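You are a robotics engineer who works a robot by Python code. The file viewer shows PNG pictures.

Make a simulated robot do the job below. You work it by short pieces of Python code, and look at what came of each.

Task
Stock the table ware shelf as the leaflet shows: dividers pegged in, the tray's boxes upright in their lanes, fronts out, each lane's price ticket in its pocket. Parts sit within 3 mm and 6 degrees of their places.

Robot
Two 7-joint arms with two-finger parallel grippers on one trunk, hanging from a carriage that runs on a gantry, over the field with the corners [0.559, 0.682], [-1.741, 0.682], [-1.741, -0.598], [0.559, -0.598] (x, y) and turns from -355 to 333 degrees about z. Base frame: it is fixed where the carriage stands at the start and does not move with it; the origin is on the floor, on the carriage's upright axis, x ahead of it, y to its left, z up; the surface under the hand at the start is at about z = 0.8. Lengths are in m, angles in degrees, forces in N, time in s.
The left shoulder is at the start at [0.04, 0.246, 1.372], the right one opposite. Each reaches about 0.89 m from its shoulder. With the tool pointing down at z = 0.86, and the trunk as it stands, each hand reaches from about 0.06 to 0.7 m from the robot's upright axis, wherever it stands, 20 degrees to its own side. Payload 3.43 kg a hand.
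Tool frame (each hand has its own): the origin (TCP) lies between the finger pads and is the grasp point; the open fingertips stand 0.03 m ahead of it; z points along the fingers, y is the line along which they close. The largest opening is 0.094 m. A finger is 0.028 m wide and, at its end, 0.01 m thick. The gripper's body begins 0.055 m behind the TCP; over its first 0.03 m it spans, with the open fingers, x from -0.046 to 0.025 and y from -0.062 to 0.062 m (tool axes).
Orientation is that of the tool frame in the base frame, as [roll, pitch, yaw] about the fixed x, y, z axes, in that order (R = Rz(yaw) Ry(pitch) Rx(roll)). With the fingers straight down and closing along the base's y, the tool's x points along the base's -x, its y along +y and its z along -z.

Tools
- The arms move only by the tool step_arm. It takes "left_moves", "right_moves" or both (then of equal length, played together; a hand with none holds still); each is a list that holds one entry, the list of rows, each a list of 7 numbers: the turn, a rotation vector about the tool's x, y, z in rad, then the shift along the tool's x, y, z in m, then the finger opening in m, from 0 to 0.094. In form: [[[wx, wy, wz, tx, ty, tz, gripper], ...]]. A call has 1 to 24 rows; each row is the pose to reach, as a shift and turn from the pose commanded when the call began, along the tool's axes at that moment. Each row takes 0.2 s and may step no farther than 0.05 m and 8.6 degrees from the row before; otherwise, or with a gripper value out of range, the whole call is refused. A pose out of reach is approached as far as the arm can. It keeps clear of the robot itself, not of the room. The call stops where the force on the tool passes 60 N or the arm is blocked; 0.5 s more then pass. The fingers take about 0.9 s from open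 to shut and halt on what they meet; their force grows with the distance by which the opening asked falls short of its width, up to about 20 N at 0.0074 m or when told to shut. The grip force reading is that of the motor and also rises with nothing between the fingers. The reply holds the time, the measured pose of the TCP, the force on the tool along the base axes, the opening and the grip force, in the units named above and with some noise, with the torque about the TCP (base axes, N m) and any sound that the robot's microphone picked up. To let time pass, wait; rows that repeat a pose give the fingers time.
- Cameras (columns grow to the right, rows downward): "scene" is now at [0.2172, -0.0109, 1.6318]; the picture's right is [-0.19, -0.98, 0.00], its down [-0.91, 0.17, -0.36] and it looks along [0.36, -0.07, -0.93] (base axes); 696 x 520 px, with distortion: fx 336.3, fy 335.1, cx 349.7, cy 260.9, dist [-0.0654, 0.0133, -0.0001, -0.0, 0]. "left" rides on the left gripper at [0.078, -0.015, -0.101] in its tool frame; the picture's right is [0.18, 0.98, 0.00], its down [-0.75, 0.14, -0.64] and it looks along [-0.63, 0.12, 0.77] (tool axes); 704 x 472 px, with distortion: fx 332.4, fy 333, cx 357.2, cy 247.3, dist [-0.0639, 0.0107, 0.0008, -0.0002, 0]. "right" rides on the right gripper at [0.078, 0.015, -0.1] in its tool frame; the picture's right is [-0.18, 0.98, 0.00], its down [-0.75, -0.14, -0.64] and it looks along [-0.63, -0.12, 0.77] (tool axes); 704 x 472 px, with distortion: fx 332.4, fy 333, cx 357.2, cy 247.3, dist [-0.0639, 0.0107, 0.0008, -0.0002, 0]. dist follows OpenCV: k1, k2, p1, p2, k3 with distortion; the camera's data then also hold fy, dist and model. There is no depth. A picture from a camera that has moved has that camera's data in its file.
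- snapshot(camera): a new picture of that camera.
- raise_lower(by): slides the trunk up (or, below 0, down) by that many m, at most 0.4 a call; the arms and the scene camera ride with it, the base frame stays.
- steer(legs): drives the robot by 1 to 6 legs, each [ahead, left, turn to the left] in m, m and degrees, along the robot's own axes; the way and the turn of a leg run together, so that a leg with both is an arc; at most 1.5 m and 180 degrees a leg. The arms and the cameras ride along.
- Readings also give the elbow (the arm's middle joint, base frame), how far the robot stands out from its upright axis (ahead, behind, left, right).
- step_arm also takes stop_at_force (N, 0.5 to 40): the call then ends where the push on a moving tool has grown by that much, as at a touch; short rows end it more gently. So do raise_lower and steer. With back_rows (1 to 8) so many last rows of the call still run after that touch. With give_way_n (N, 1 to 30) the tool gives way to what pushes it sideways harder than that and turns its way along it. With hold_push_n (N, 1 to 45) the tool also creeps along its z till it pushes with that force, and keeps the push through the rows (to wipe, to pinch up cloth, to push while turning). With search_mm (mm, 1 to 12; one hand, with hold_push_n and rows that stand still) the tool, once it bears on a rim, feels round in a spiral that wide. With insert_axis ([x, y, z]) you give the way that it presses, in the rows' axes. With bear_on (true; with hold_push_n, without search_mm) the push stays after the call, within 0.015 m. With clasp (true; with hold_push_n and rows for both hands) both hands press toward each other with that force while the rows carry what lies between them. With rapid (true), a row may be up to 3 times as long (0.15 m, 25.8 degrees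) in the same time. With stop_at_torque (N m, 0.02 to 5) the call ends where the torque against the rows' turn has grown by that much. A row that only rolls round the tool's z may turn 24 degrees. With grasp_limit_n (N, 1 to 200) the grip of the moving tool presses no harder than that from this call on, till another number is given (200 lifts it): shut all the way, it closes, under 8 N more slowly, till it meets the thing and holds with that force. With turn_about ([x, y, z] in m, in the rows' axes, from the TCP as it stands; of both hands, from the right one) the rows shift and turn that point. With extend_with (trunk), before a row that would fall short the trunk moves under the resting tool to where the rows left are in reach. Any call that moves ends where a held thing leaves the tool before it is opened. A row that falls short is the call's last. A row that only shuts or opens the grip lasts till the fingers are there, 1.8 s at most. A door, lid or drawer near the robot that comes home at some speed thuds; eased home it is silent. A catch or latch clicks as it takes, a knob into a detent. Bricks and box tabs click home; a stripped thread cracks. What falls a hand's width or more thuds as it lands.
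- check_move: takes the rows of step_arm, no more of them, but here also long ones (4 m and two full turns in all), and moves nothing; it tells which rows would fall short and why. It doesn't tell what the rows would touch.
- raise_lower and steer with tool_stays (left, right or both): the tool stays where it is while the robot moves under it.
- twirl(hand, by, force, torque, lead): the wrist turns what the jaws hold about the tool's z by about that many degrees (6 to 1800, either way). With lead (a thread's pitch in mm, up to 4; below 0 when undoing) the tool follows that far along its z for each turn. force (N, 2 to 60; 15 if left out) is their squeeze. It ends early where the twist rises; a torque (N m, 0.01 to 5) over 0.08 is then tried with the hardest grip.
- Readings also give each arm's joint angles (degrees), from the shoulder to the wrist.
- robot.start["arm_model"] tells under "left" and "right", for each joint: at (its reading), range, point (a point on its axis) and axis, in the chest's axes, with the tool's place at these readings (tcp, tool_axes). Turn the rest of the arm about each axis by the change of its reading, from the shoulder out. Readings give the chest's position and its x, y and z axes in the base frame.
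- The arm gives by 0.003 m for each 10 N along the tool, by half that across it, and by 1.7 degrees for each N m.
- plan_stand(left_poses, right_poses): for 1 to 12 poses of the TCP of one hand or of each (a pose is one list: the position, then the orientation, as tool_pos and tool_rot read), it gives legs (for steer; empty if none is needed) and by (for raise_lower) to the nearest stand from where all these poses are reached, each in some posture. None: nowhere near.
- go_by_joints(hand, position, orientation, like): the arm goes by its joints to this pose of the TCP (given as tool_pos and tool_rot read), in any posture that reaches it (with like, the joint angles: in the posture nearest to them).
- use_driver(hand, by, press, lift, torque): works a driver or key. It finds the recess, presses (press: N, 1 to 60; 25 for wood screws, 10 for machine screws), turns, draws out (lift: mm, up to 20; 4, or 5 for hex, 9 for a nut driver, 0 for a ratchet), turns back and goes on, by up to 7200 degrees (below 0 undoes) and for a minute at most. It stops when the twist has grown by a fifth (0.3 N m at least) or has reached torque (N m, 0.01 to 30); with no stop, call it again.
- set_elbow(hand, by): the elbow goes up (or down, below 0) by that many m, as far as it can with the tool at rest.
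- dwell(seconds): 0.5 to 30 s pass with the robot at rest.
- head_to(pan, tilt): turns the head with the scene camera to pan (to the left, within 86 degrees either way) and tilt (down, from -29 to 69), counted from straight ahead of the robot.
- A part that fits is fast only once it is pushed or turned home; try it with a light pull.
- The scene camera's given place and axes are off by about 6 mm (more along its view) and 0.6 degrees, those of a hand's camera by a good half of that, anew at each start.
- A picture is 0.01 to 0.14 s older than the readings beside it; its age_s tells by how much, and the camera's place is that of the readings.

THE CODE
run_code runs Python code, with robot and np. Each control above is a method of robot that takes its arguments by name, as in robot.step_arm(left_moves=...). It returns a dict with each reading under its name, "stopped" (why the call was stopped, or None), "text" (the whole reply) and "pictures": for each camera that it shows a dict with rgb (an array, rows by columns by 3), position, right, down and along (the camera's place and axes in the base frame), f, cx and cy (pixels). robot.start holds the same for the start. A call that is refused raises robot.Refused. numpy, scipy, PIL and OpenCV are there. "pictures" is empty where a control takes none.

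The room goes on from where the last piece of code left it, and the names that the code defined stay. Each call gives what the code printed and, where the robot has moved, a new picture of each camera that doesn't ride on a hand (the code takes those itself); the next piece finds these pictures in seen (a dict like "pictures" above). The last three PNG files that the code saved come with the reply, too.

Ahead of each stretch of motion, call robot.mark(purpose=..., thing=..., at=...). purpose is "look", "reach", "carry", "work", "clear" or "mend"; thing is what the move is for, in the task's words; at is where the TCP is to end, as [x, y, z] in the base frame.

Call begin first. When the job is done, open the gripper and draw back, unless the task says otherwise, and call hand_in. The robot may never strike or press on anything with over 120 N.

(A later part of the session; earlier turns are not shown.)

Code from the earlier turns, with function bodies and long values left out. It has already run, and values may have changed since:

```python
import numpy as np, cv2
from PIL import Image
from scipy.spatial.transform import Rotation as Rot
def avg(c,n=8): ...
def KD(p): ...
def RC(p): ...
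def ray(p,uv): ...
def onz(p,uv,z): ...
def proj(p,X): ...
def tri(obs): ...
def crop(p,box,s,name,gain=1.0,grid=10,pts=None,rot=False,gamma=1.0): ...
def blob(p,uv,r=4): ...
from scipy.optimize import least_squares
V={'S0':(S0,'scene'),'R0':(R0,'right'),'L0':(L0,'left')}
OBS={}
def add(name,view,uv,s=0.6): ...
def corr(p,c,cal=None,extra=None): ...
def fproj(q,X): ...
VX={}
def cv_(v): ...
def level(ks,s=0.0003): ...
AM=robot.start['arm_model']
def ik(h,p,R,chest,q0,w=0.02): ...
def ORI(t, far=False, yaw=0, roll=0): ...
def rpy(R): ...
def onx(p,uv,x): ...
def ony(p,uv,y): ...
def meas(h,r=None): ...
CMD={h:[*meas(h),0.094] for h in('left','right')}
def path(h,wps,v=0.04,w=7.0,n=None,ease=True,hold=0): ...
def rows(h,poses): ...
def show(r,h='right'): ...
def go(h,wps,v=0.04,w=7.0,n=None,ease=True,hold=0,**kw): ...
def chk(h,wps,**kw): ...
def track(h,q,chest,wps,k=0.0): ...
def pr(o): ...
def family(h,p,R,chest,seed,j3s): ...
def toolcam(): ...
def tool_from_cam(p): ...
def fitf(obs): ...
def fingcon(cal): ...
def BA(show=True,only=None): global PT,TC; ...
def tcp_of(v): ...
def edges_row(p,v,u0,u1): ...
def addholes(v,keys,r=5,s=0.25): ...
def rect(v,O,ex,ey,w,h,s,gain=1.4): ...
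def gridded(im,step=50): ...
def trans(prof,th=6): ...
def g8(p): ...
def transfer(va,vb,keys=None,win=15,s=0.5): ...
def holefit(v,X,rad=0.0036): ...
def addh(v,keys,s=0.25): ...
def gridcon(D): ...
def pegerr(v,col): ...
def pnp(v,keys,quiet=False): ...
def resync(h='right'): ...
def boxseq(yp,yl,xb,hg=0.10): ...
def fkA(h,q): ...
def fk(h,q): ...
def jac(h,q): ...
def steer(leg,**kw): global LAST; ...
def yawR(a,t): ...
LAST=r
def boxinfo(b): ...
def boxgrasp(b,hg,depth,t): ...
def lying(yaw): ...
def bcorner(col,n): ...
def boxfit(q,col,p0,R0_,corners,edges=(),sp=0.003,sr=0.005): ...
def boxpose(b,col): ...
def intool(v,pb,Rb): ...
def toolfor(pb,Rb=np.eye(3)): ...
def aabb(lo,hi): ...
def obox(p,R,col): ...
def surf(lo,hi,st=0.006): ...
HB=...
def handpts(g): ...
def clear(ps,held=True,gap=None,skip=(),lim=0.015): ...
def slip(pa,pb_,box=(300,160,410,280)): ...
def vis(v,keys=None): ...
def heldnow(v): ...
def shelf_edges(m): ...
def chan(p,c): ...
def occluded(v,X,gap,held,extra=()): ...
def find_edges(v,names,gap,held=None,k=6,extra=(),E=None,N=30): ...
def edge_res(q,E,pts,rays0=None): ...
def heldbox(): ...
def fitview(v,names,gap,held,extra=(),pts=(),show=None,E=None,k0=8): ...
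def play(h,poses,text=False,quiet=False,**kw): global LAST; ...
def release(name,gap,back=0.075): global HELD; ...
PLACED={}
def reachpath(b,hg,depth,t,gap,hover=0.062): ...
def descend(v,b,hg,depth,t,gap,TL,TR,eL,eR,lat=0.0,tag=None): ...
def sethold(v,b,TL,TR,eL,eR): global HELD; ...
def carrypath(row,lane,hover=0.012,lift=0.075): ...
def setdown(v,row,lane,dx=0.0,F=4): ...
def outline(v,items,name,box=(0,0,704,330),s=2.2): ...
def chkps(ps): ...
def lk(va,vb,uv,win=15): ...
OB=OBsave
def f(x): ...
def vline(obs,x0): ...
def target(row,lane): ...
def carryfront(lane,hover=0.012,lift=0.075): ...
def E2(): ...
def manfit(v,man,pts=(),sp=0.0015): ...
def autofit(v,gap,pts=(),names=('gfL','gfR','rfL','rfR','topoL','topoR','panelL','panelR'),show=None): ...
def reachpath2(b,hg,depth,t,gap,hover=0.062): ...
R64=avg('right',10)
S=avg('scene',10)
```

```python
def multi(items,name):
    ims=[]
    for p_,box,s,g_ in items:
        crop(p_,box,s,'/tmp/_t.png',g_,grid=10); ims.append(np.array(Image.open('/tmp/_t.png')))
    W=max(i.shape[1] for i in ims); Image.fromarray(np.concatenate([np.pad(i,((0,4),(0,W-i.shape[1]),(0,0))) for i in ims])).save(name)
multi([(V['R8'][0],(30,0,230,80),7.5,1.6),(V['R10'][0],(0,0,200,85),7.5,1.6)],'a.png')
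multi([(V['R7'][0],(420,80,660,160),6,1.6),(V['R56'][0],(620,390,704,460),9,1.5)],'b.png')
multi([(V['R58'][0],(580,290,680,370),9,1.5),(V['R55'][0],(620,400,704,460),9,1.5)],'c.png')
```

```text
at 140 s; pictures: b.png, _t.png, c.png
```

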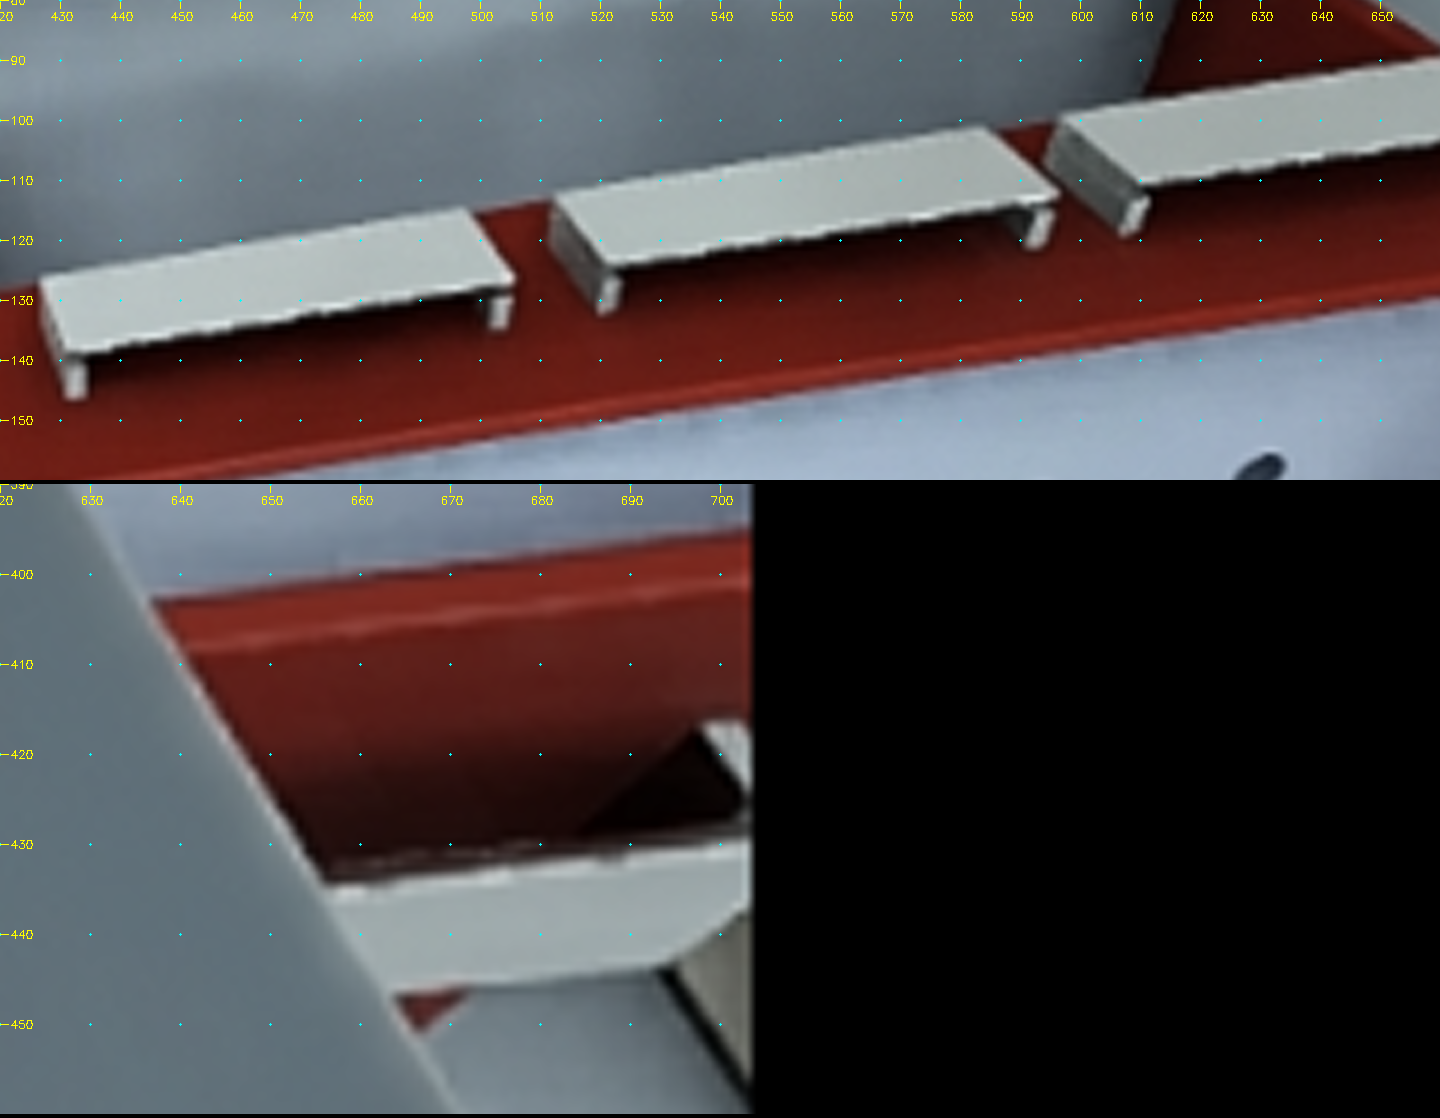

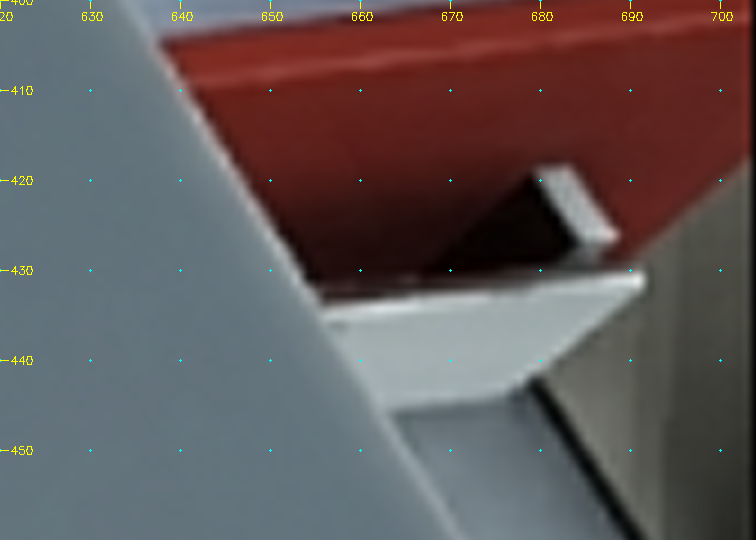

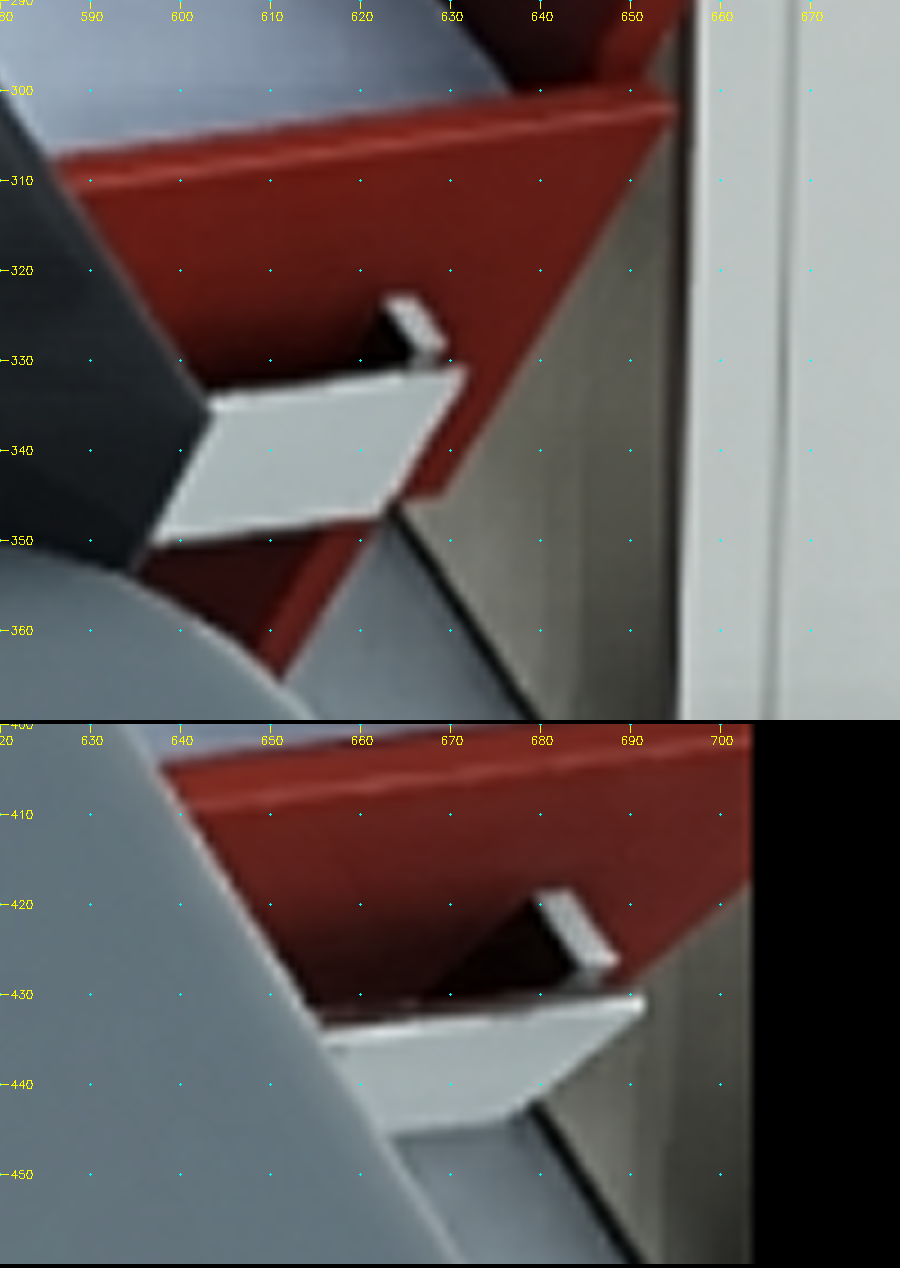

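View /tmp/a.png

```text
The path /tmp/a.png does not exist. Please provide a valid path.
```

```python
def multi(items,name):
    ims=[]
    for p_,box,s,g_ in items:
        crop(p_,box,s,'/tmp/_t.jpg',g_,grid=10); ims.append(np.array(Image.open('/tmp/_t.jpg')))
    W=max(i.shape[1] for i in ims); Image.fromarray(np.concatenate([np.pad(i,((0,4),(0,W-i.shape[1]),(0,0))) for i in ims])).save(name)
multi([(V['R8'][0],(30,0,230,80),7.5,1.6),(V['R10'][0],(0,0,200,85),7.5,1.6)],'a.png')
```

```text
at 140 s; pictures: a.png
```

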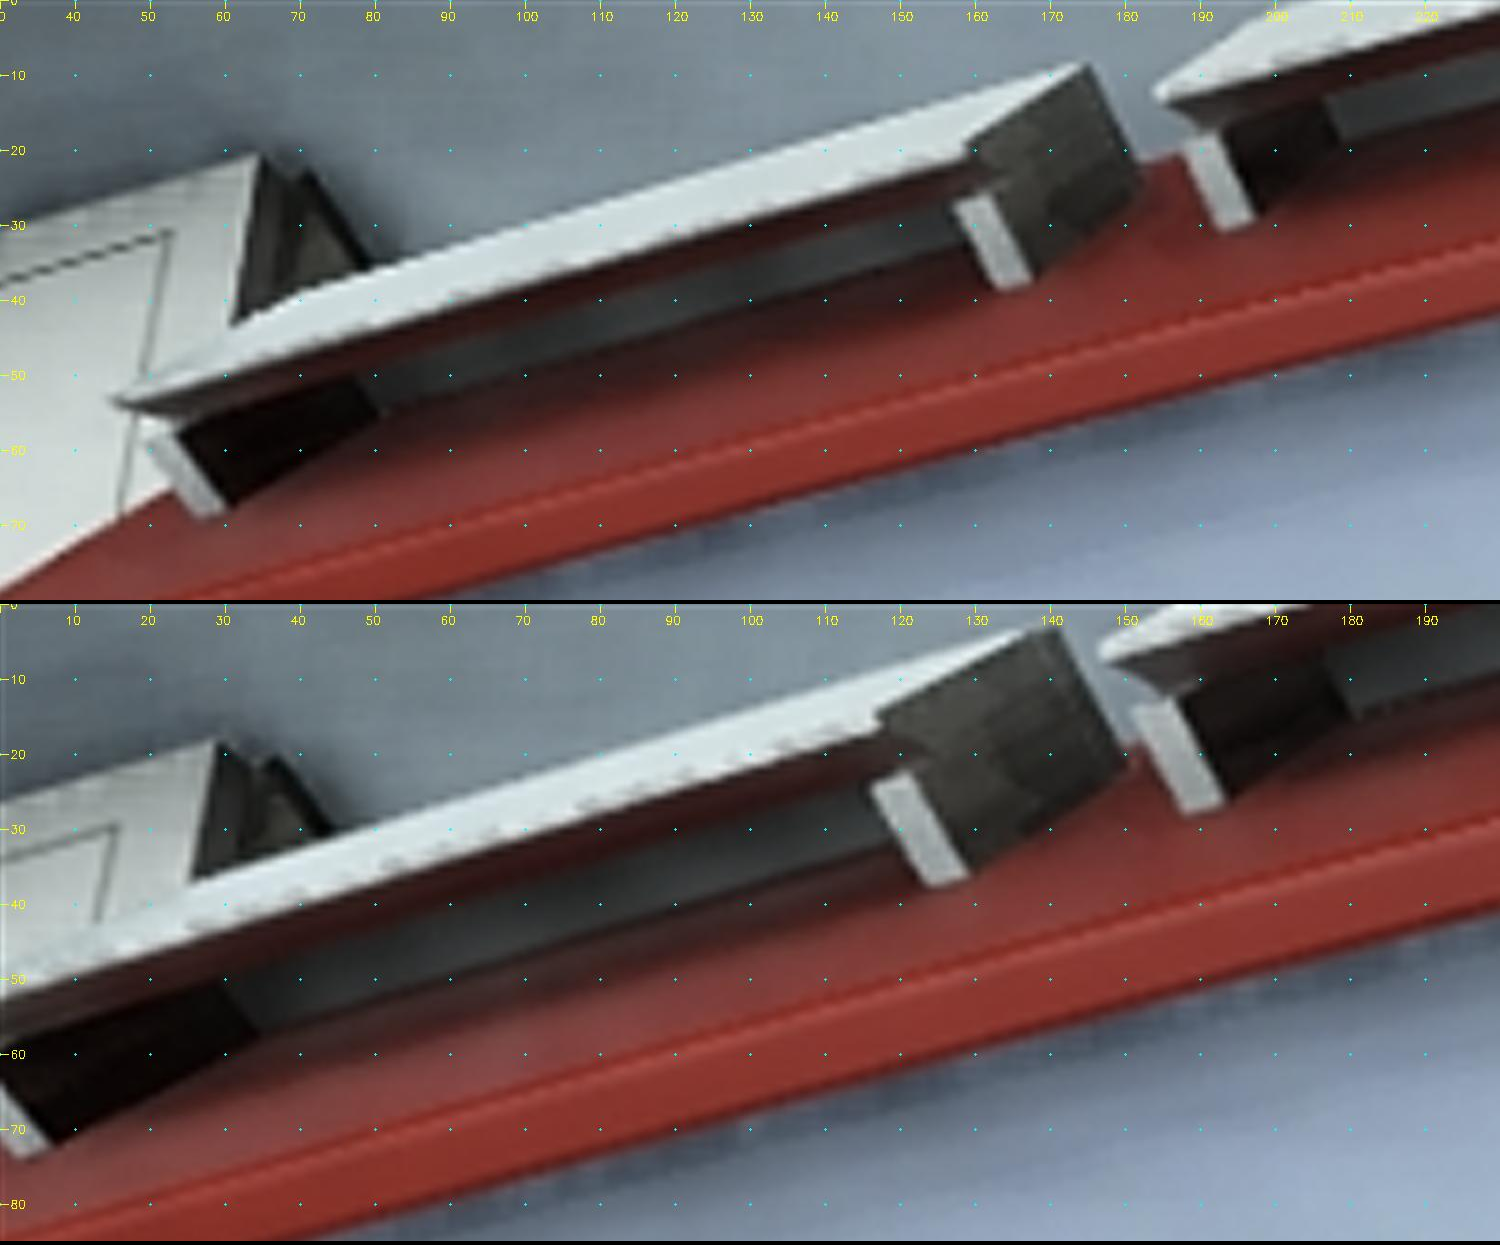

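```python
TX={'red':0.3874,'green':0.4472,'blue':0.507}; PY={'green':0.1050,'blue':0.0294,'red':-0.0471}
XA,ZA=0.0105,0.0205     # ticket's top edge in the tool frame
def tkgrasp(col,t=47):
    R=ORI(t,1); return np.array([TX[col],-0.4813,0.852])-R@[XA,0,ZA],R
def tkplace(col,h,t=52):
    R=ORI(t,1); return np.array([0.6195,PY[col],0.937+h])-R@[XA,0,ZA],R
ch=np.array(LAST['chest position']); q0=LAST['right_joint angles']; print(AM['right']['range'])
for c in('red','green','blue'):
    g,Rg=tkgrasp(c); pl,Rp=tkplace(c,0.005); print(c,g.round(3),pl.round(3))
wps=[]
for c in('red','green','blue'):
    g,Rg=tkgrasp(c); pl,Rp=tkplace(c,0.005)
    wps+=[(g+[-0.02,0,0.06],Rg),(g,Rg),(g+[0,0,0.06],Rg),(pl+[-0.04,0,0.03],Rp),(pl,Rp),(pl+[-0.05,0,0.03],Rp)]
pr(track('right',q0,ch,wps,k=0.02))
print(robot.check_move(right_moves=[rows('right',[(a,b,0.067) for a,b in wps[:12]])])['text'])
print(robot.plan_stand(right_poses=[list(map(float,a))+list(map(float,rpy(b))) for a,b in (wps[1],wps[4],wps[7],wps[10],wps[13],wps[16])])['text'])
```

```text
[[-66.0, 170.0], [-23.0, 147.0], [-147.0, 147.0], [2.0, 144.0], [-84.0, 84.0], [-115.0, 115.0], [-172.0, 172.0]]
red [ 0.365 -0.481  0.858] [ 0.597 -0.047  0.946]
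green [ 0.425 -0.481  0.858] [0.597 0.105 0.946]
blue [ 0.485 -0.481  0.858] [0.597 0.029 0.946]
    [  96.  116. -102.  104.  -38.    5. -101.] margin 13 err 0.0 maxstep 5 [-0.12 -0.39  1.14]
    [  96.  110. -114.   99.  -26.    5. -101.] margin 32 err 0.0 maxstep 3 [-0.09 -0.4   1.13]
    [  96.  113. -103.  102.  -37.    5. -100.] margin 34 err 0.0 maxstep 4 [-0.1  -0.4   1.14]
    [ 98.  51. -99. 116. -58. -42. -36.] margin 19 err 0.0 maxstep 4 [ 0.23 -0.32  1.18]
    [  94.   48. -101.  107.  -48.  -41.  -45.] margin 30 err 0.0 maxstep 3 [ 0.25 -0.3   1.17]
    [ 98.  52. -98. 118. -59. -43. -35.] margin 25 err 0.0 maxstep 4 [ 0.23 -0.32  1.18]
    [  91.  106. -101.   98.  -34.    5.  -97.] margin 21 err 0.0 maxstep 4 [-0.06 -0.41  1.15]
    [  88.  100. -110.   92.  -22.    5.  -96.] margin 37 err 0.0 maxstep 3 [-0.03 -0.41  1.14]
    [  92.  103. -101.   95.  -34.    5.  -96.] margin 40 err 0.0 maxstep 4 [-0.04 -0.41  1.15]
    [ 96.  24. -95. 105. -76. -47. -14.] margin 8 err 0.0 maxstep 4 [ 0.32 -0.18  1.18]
    [ 93.  24. -98.  97. -64. -47. -26.] margin 12 err 0.0 maxstep 4 [ 0.32 -0.18  1.17]
    [ 96.  24. -94. 107. -78. -47. -11.] margin 6 err 0.0 maxstep 5 [ 0.32 -0.18  1.18]
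    [ 88.  96. -98.  89. -33.   5. -94.] margin 7 err 0.0 maxstep 4 [-0.   -0.41  1.15]
    [  83.   90. -105.   83.  -22.    6.  -92.] margin 42 err 0.0 maxstep 3 [ 0.03 -0.41  1.14]
    [ 88.  93. -98.  86. -33.   5. -94.] margin 44 err 0.0 maxstep 4 [ 0.02 -0.41  1.15]
    [ 93.  38. -92. 112. -70. -47. -25.] margin 14 err 0.0 maxstep 4 [ 0.29 -0.26  1.17]
    [ 90.  37. -94. 103. -58. -47. -36.] margin 18 err 0.0 maxstep 4 [ 0.29 -0.25  1.15]
    [ 93.  39. -91. 113. -72. -47. -22.] margin 12 err 0.0 maxstep 5 [ 0.28 -0.26  1.17]
every row is in reach
legs: []
by: 0.0
at 140 s; pictures: scene
```

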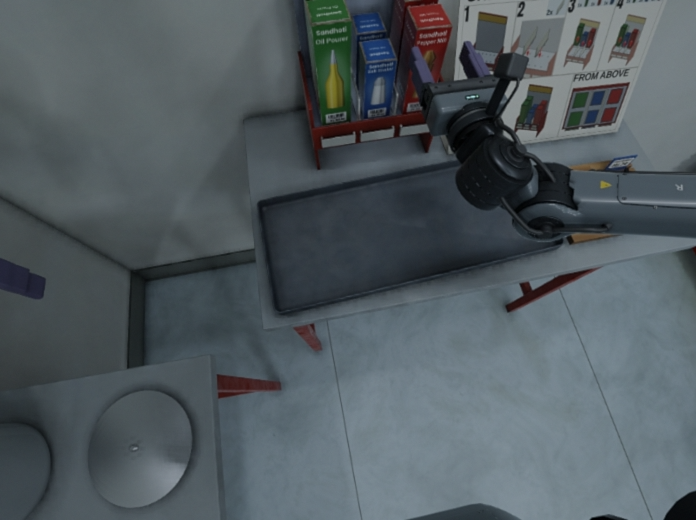

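```python
print(robot.start['right_elbow'],robot.start['stands out'],LAST['stands out'])
q=cv_('S0'); P=fproj(q,np.array([[-0.12,-0.39,1.14],[-0.12,-0.39,0.0],[0.17,-0.48,1.03],[0.17,-0.48,0]])); print(P)
crop(V['S0'][0],(0,0,696,520),1.6,'a.png',1.3,grid=0,pts=P)
crop(V['S7'][0],(0,0,696,520),1.6,'b.png',1.3,grid=0,pts=fproj(cv_('S7'),np.array([[-0.12,-0.39,1.14],[-0.12,-0.39,0.0],[0.17,-0.48,1.03],[0.17,-0.48,0]])))
crop(V['R21'][0],(0,0,704,472),1.6,'c.png',1.3,grid=0)
```

```text
[0.1717, -0.4651, 1.5995] [0.478, 0.094, 0.586, 0.547] [0.645, 0.094, 0.586, 0.587]
[[740.67510348 626.98403458]
 [452.11554258 450.82658473]
 [621.55523248 359.17652746]
 [453.291194   378.38751987]]
at 140 s; pictures: a.png, b.png, c.png
```

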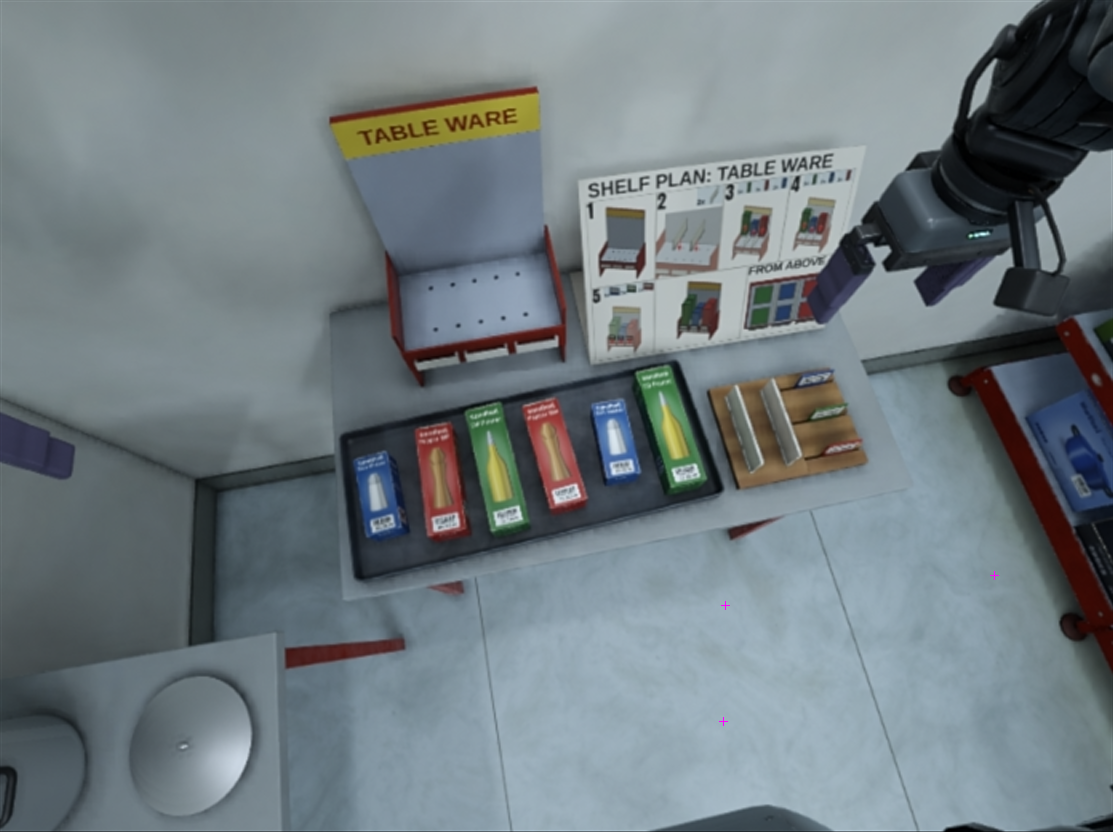

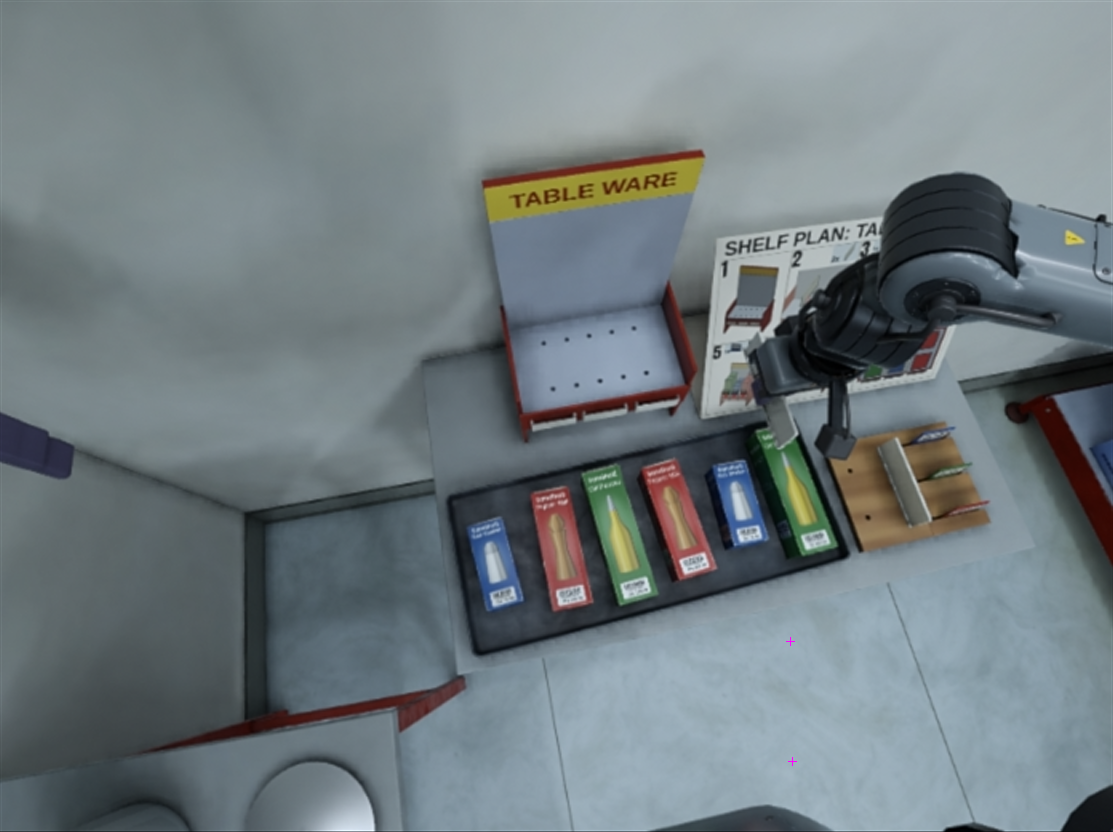

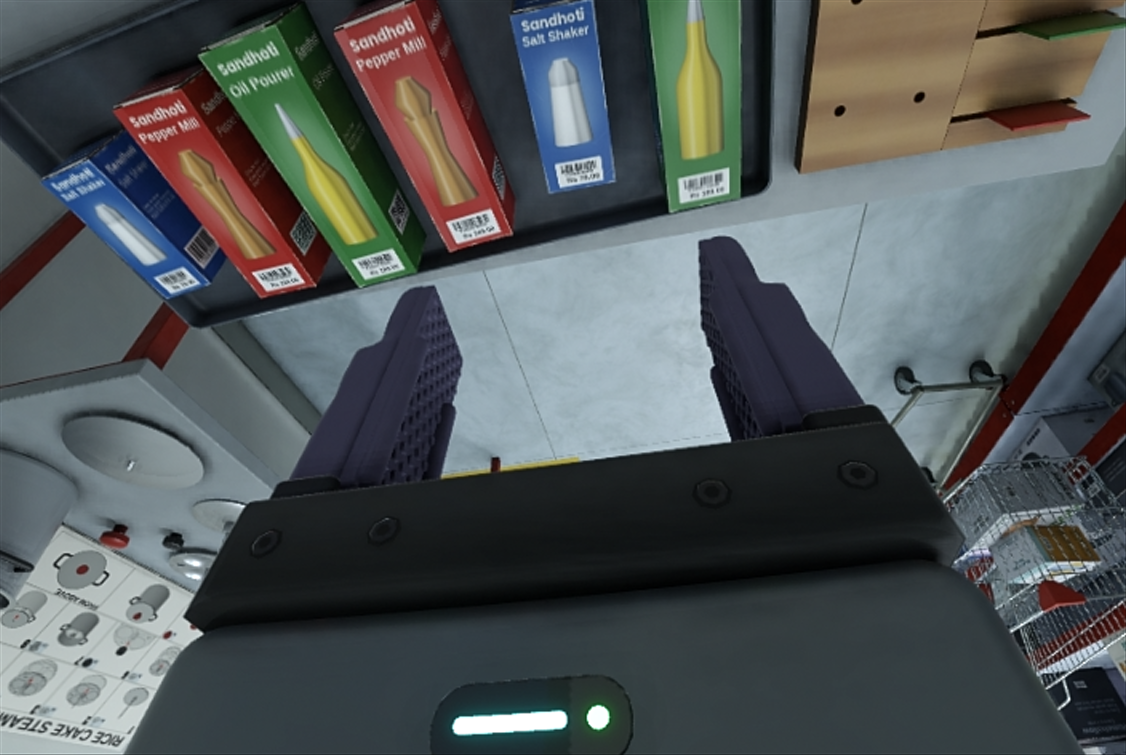

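```python
q=cv_('R21')
print(onz(q,[(565,236),(615,232),(580,300)],0.04).round(2))
for z in(0.6,0.8,0.95): print(z,onz(q,[(612,290),(678,285),(590,312),(650,430),(700,400)],z).round(2).tolist())
print(fproj(q,np.array([[-0.12,-0.39,1.14],[-0.2,-0.47,1.05],[-0.2,-0.47,0.9],[-0.2,-0.47,0.0]])))
for v in('R59','R53','R60'):
    print(v,fproj(cv_(v),np.array([[-0.2,-0.47,0.9]])))
crop(V['R59'][0],(500,280,704,472),5,'a.png',1.5,grid=20)
```

```text
[[-0.94 -1.08  0.04]
 [-0.97 -1.37  0.04]
 [-1.72 -1.41  0.04]]
0.6 [[-0.58, -0.92, 0.6], [-0.62, -1.19, 0.6], [-0.74, -0.89, 0.6], [-4.01, -2.68, 0.6], [-2.73, -2.49, 0.6]]
0.8 [[-0.21, -0.68, 0.8], [-0.23, -0.86, 0.8], [-0.32, -0.66, 0.8], [-2.54, -1.88, 0.8], [-1.67, -1.75, 0.8]]
0.95 [[0.07, -0.49, 0.95], [0.06, -0.61, 0.95], [0.0, -0.48, 0.95], [-1.44, -1.27, 0.95], [-0.88, -1.19, 0.95]]
[[563.1764561  446.53591429]
 [573.78336286 401.40627666]
 [546.80665895 336.04614339]
 [458.19628917 133.7877548 ]]
R59 [[771.78006758 507.46289125]]
R53 [[718.14668563 562.75022726]]
R60 [[812.11501252 562.38413273]]
at 140 s; pictures: a.png
```

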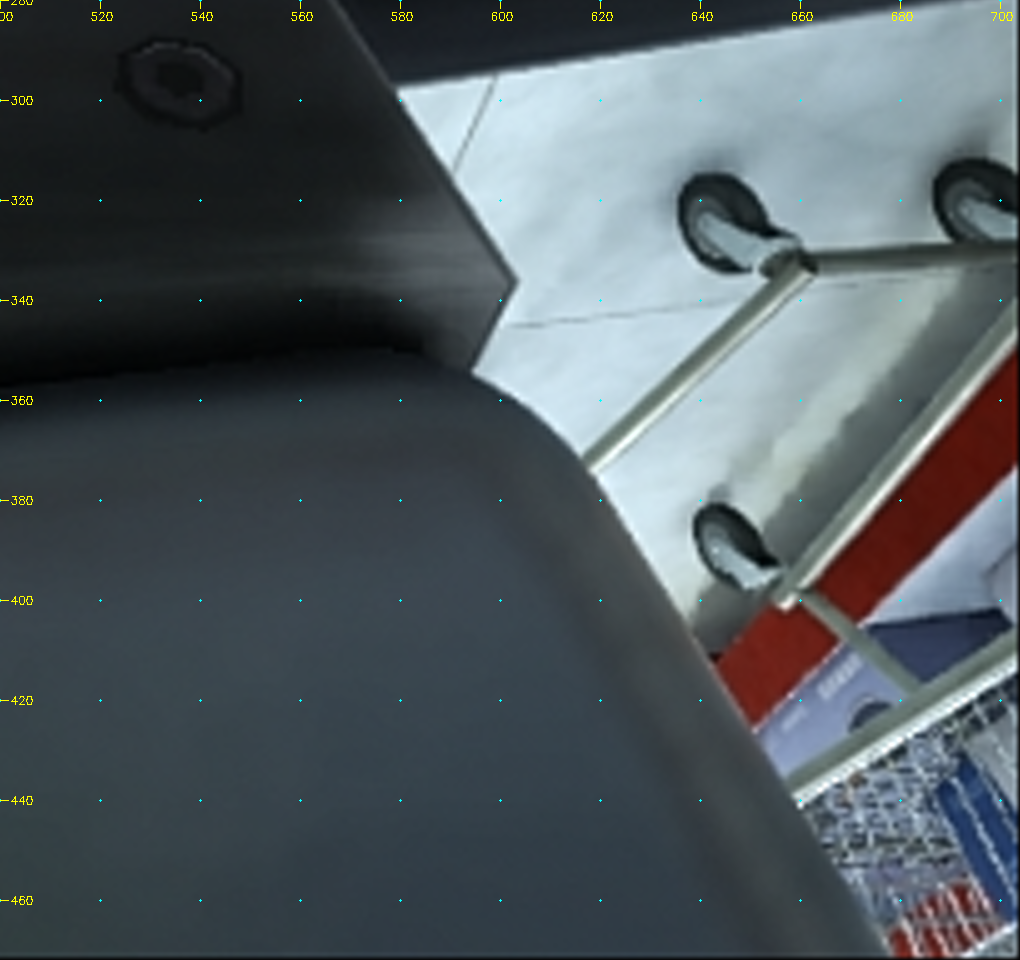

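```python
for c in TX: OB['t_'+c]=(np.array([TX[c]-0.003,-0.4813,0.826]),Rot.from_euler('y',6.5,degrees=True).as_matrix(),np.array([0.0015,0.028,0.026]))
def tkreach(col,gap=0.068,back=0.028):
    g,Rg=tkgrasp(col); p,R,g0=CMD['right']; hv=g-Rg[:,2]*back
    rv=Rot.from_matrix(R.T@Rg).as_rotvec(); Rs=lambda s:R@Rot.from_rotvec(rv*s).as_matrix()
    pre=hv-Rg[:,2]*0.03+[0,0.02,0.008]
    mid=(p+pre)/2+[-0.015,0,0.012]
    return path('right',[(mid,Rs(0.6),gap),(pre,Rg,gap),(hv,Rg,gap)],v=0.042,w=7,hold=1),g,Rg
ps,g,Rg=tkreach('red'); print(len(ps),np.array([p_[0] for p_ in ps]).round(3).tolist()); clear(ps,held=False,lim=0.03)
if chkps(ps):
    robot.mark(purpose='reach',thing='red price ticket (Pepper Mill)',at=g.tolist())
    r=play('right',ps)
    R65=avg('right',10); V['R65']=(R65,'right')
    P=fproj(cv_('R65'),np.array([PT[k] for k in('trL','trR','tgL','tgR','tbL','tbR')])); print(P.round(1))
    crop(R65,(230,40,500,310),5,'a.png',1.4,pts=P)
    crop(R65,(0,0,704,472),2,'b.png',1.3,grid=0)
```

```text
17 [[0.564, -0.062, 1.06], [0.542, -0.092, 1.052], [0.52, -0.123, 1.043], [0.499, -0.153, 1.033], [0.479, -0.184, 1.023], [0.459, -0.214, 1.012], [0.44, -0.245, 1.001], [0.42, -0.276, 0.989], [0.398, -0.31, 0.978], [0.376, -0.344, 0.966], [0.355, -0.378, 0.953], [0.338, -0.41, 0.939], [0.327, -0.439, 0.923], [0.323, -0.463, 0.904], [0.337, -0.476, 0.886], [0.345, -0.481, 0.877], [0.345, -0.481, 0.877]]
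clearances: {'fing-t_red': (np.float64(18.5), 16)}
every row is in reach
t 143.6 stop None pos [0.3498, -0.484, 0.8763] err mm [ 5.  -2.7 -1.1] rot err [0.41 0.   0.44] F [0.3, -0.3, -0.2] T [0.02, -0.02, 0.01] gap 0.0672 0.0 q [100.7, 114.4, -112.0, 101.2, -33.4, 5.5, -103.9] chest [-0.0401, 0.1741, 1.1515]
[[298.7 173.3]
 [408.8 155.5]
 [288.7  67.1]
 [391.9  47.1]
 [280.5 -24. ]
 [377.  -45.7]]
at 144 s; pictures: scene, a.png, b.png
```

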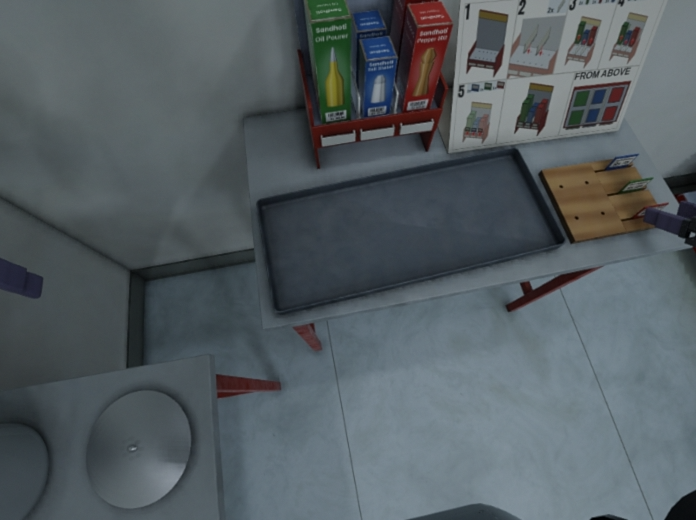

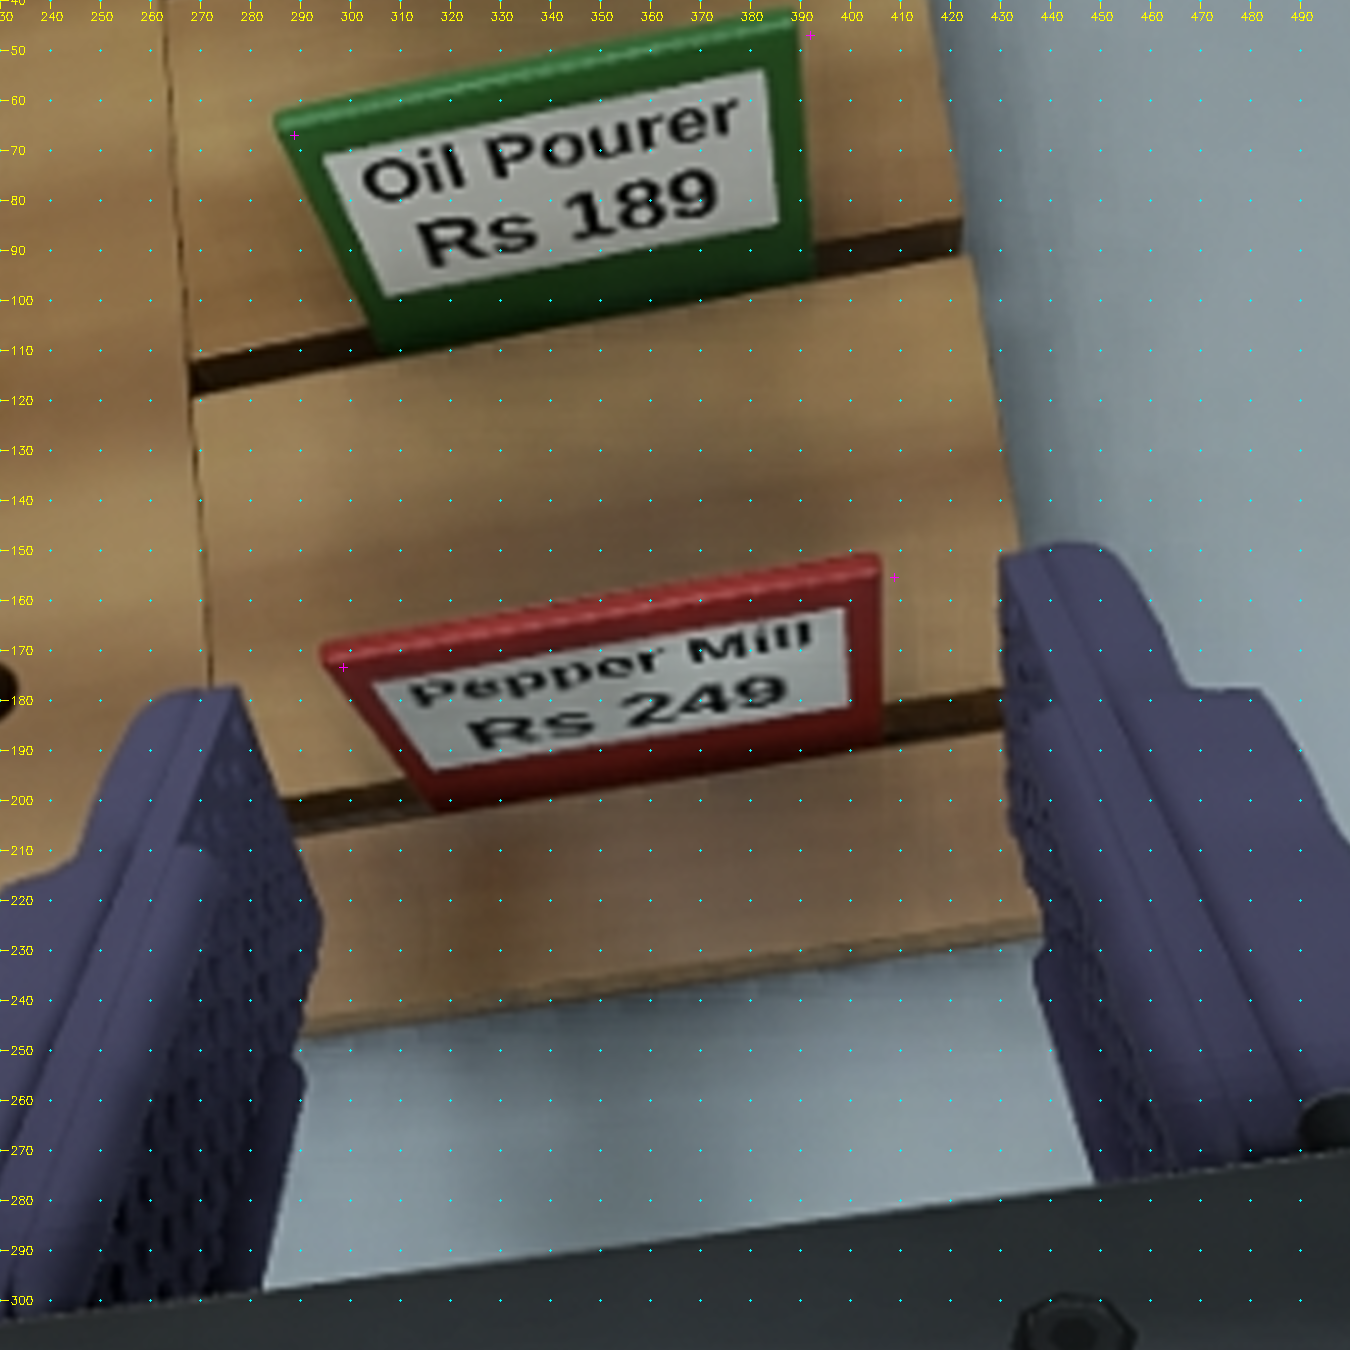

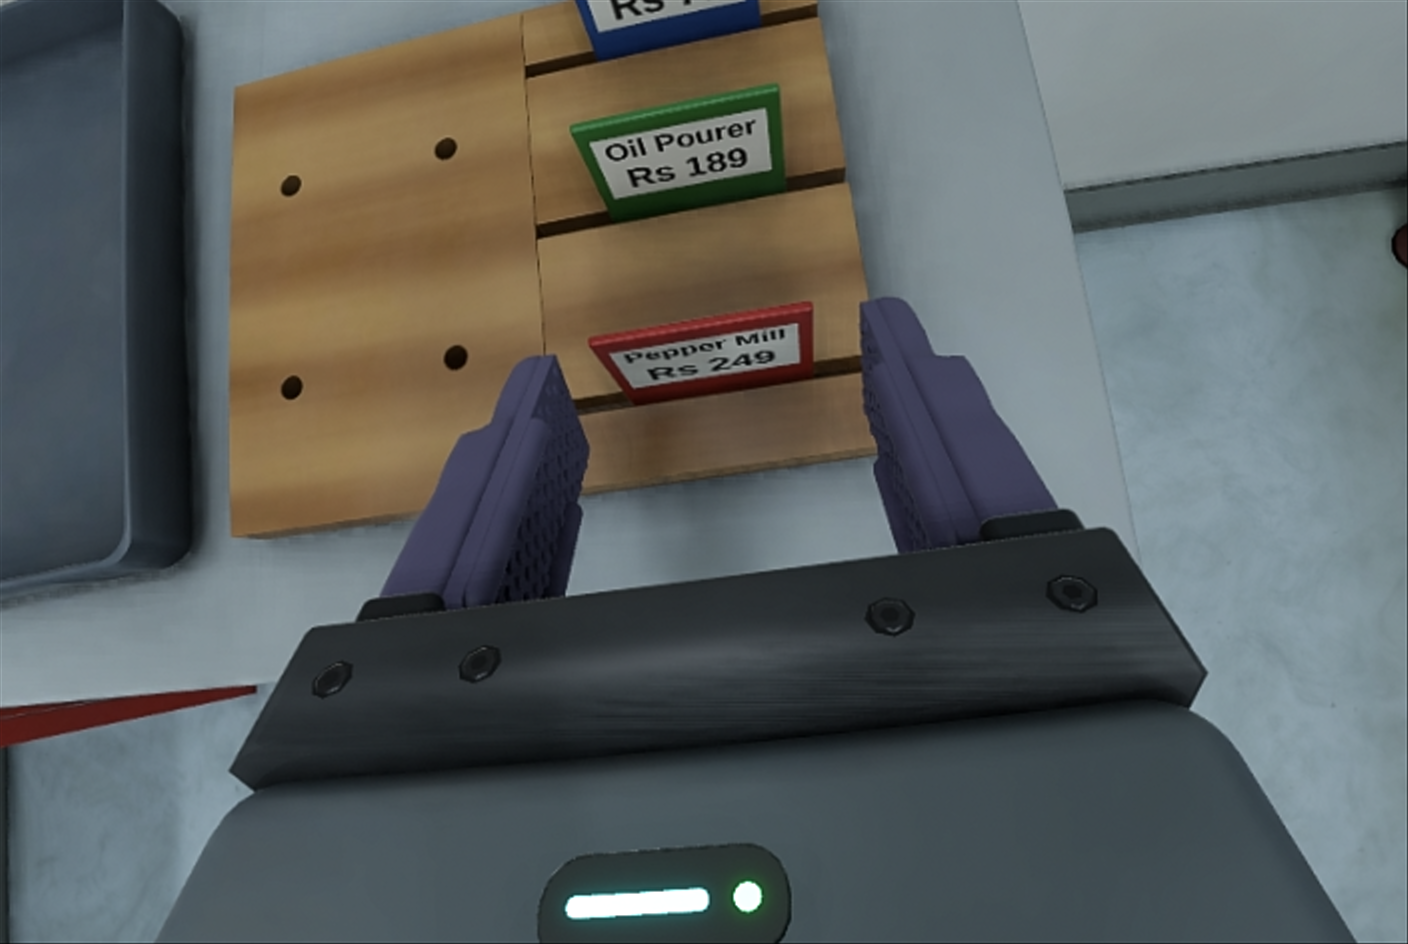

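```python
def ptfit(v,pts,sp=0.003,sr=0.003):
    def f(x):
        q=corr(V[v][0],V[v][1],None,x); return np.concatenate([(fproj(q,np.array(X_)[None])[0]-uv)/s_ for X_,uv,s_ in pts]+[x/np.r_[[sr]*3,[sp]*3]])
    s=least_squares(f,np.zeros(6),x_scale=1e-3,loss='soft_l1'); VX[v]=s.x; C=np.linalg.inv(s.jac.T@s.jac); Rw=RC(V[v][0]).T
    print('ptfit',v,np.degrees(s.x[:3]).round(2),(Rw@s.x[3:]*1000).round(1),'sd',(np.sqrt(np.diag(Rw@C[3:,3:]@Rw.T))*1000).round(1),'res',s.fun[:-6].round(1))
multi([(R65,(285,140,420,210),10,1.5),(R65,(260,35,430,125),8,1.5)],'a.png')
crop(R65,(100,20,280,280),5,'b.png',1.4)
print({k:OBS[k] for k in('trL','trR','lgTL','lgTR','lgBL','lgBR','bhN','bhF','slotgN','slotgF','slotgNin')})
```

```text
{'trL': [('S0', (518, 277.8), 0.6), ('R0', (255.3, 43.3), 0.6), ('R1', (196.2, 41.5), 0.6), ('R2', (97, 97), 0.7), ('R12', (205, 67.3), 0.6)], 'trR': [('S0', (538.8, 274.3), 0.6), ('R0', (217.3, 51.8), 0.6), ('R1', (133.8, 57.2), 0.6), ('R12', (97.5, 95), 0.6)], 'lgTL': [('R2', (163, 188.4), 0.5), ('R1', (224, 110), 0.5), ('R3', (111.3, 264.6), 0.6), ('R4', (np.float32(114.96132), np.float32(261.70374)), 0.5), ('R12', (251.5, 171), 0.6), ('R13', (228, 246), 0.7), ('R14', (np.float32(227.95503), np.float32(245.6373)), 0.5)], 'lgTR': [('R2', (95.7, 202), 0.5), ('R1', (177.2, 119), 0.5), ('R3', (32.5, 277), 0.6), ('R6', (148.5, 125.7), 0.6), ('R4', (np.float32(35.586365), np.float32(274.3927)), 0.5), ('R12', (175, 185.8), 0.6), ('R13', (132.7, 260.7), 0.7), ('R14', (np.float32(132.62773), np.float32(260.3164)), 0.5)], 'lgBL': [('R2', (174.6, 162.6), 0.5), ('R1', (230, 95.2), 0.5), ('R3', (129.5, 226.5), 0.6), ('R6', (197.7, 102.8), 0.6), ('R4', (np.float32(133.09018), np.float32(223.6423)), 0.5), ('R12', (257, 145), 0.6), ('R13', (237, 206), 0.7), ('R14',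 (np.float32(236.90219), np.float32(205.70856)), 0.5)], 'lgBR': [('R2', (111.6, 175.7), 0.5), ('R1', (184.7, 104.6), 0.5), ('R3', (55, 240.3), 0.6), ('R4', (np.float32(58.06247), np.float32(237.65375)), 0.5), ('R12', (186.2, 159.6), 0.6), ('R13', (150, 221.5), 0.7), ('R14', (np.float32(149.90599), np.float32(221.32913)), 0.5)], 'bhN': [('S6', (np.float64(466.2101452477944), np.float64(284.5618187180116)), 0.25), ('R6', (np.float64(297.1934608080669), np.float64(34.26138564353952)), 0.3), ('R12', (np.float64(451.6418868172907), np.float64(33.15513003977691)), 0.3), ('S7', (np.float64(542.168536059012), np.float64(323.1271761576963)), 0.25), ('R14', (np.float64(491.0405365501447), np.float64(70.50835056091694)), 0.3), ('R21', (np.float64(524.5954827333566), np.float64(69.01744462717701)), 0.3), ('R22', (np.float64(625.050878776971), np.float64(179.4631427783292)), 0.3), ('S22', (np.float64(574.6909017750752), np.float64(218.81188950150727)), 0.25), ('S20', (np.float64(524.8125364589396), np.float64(257.7205550088239)), 0.25)], 'bhF': [('R12', (np.float64(449.61985298003185), np.float64(156.19309824533582)), 0.3), ('S6', (np.float64(457.3766035748273), np.float64(257.5994661030491)), 0.25), ('S7', (np.float64(531.0282197059906), np.float64(294.05623874032307)), 0.25), ('R14', (np.float64(476.2893837557183), np.float64(212.43398792271097)), 0.3), ('R22', (np.float64(671.2274929353118), np.float64(85.8784454061146)), 0.3), ('S22', (np.float64(559.575198534165), np.float64(187.82229503763534)), 0.25), ('S20', (np.float64(514.6580874737913), np.float64(232.26025276733802)), 0.25)], 'slotgN': [('R2', (88, 171.4), 0.5), ('R1', (167, 103.6), 0.5), ('R0', (228.6, 87), 0.5), ('R3', (29, 231.2), 0.6), ('R6', (140.3, 110.8), 0.6), ('R4', (np.float32(31.659424), np.float32(229.1199)),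 0.5), ('R12', (158, 154.7), 0.6), ('R13', (116.5, 212.6), 0.7), ('R14', (np.float32(116.15482), np.float32(212.68756)), 0.5)], 'slotgF': [('R2', (92.7, 177.3), 0.5), ('R1', (169, 108.6), 0.5), ('R3', (37, 237), 0.6), ('R6', (143, 115.4), 0.6), ('R4', (np.float32(39.478775), np.float32(234.78717)), 0.5), ('R12', (162.3, 161.7), 0.6), ('R13', (123, 219.7), 0.7), ('R14', (np.float32(122.701645), np.float32(219.58865)), 0.5)], 'slotgNin': [('R2', (217, 142.8), 0.5), ('R1', (259.3, 82.2), 0.5), ('R0', (290, 74), 0.5), ('R6', (224, 91), 0.6), ('R12', (302.5, 125.2), 0.6), ('R13', (293.5, 179.7), 0.7), ('R14', (np.float32(293.53235), np.float32(179.49937)), 0.5)]}
at 144 s; pictures: a.png, b.png
```

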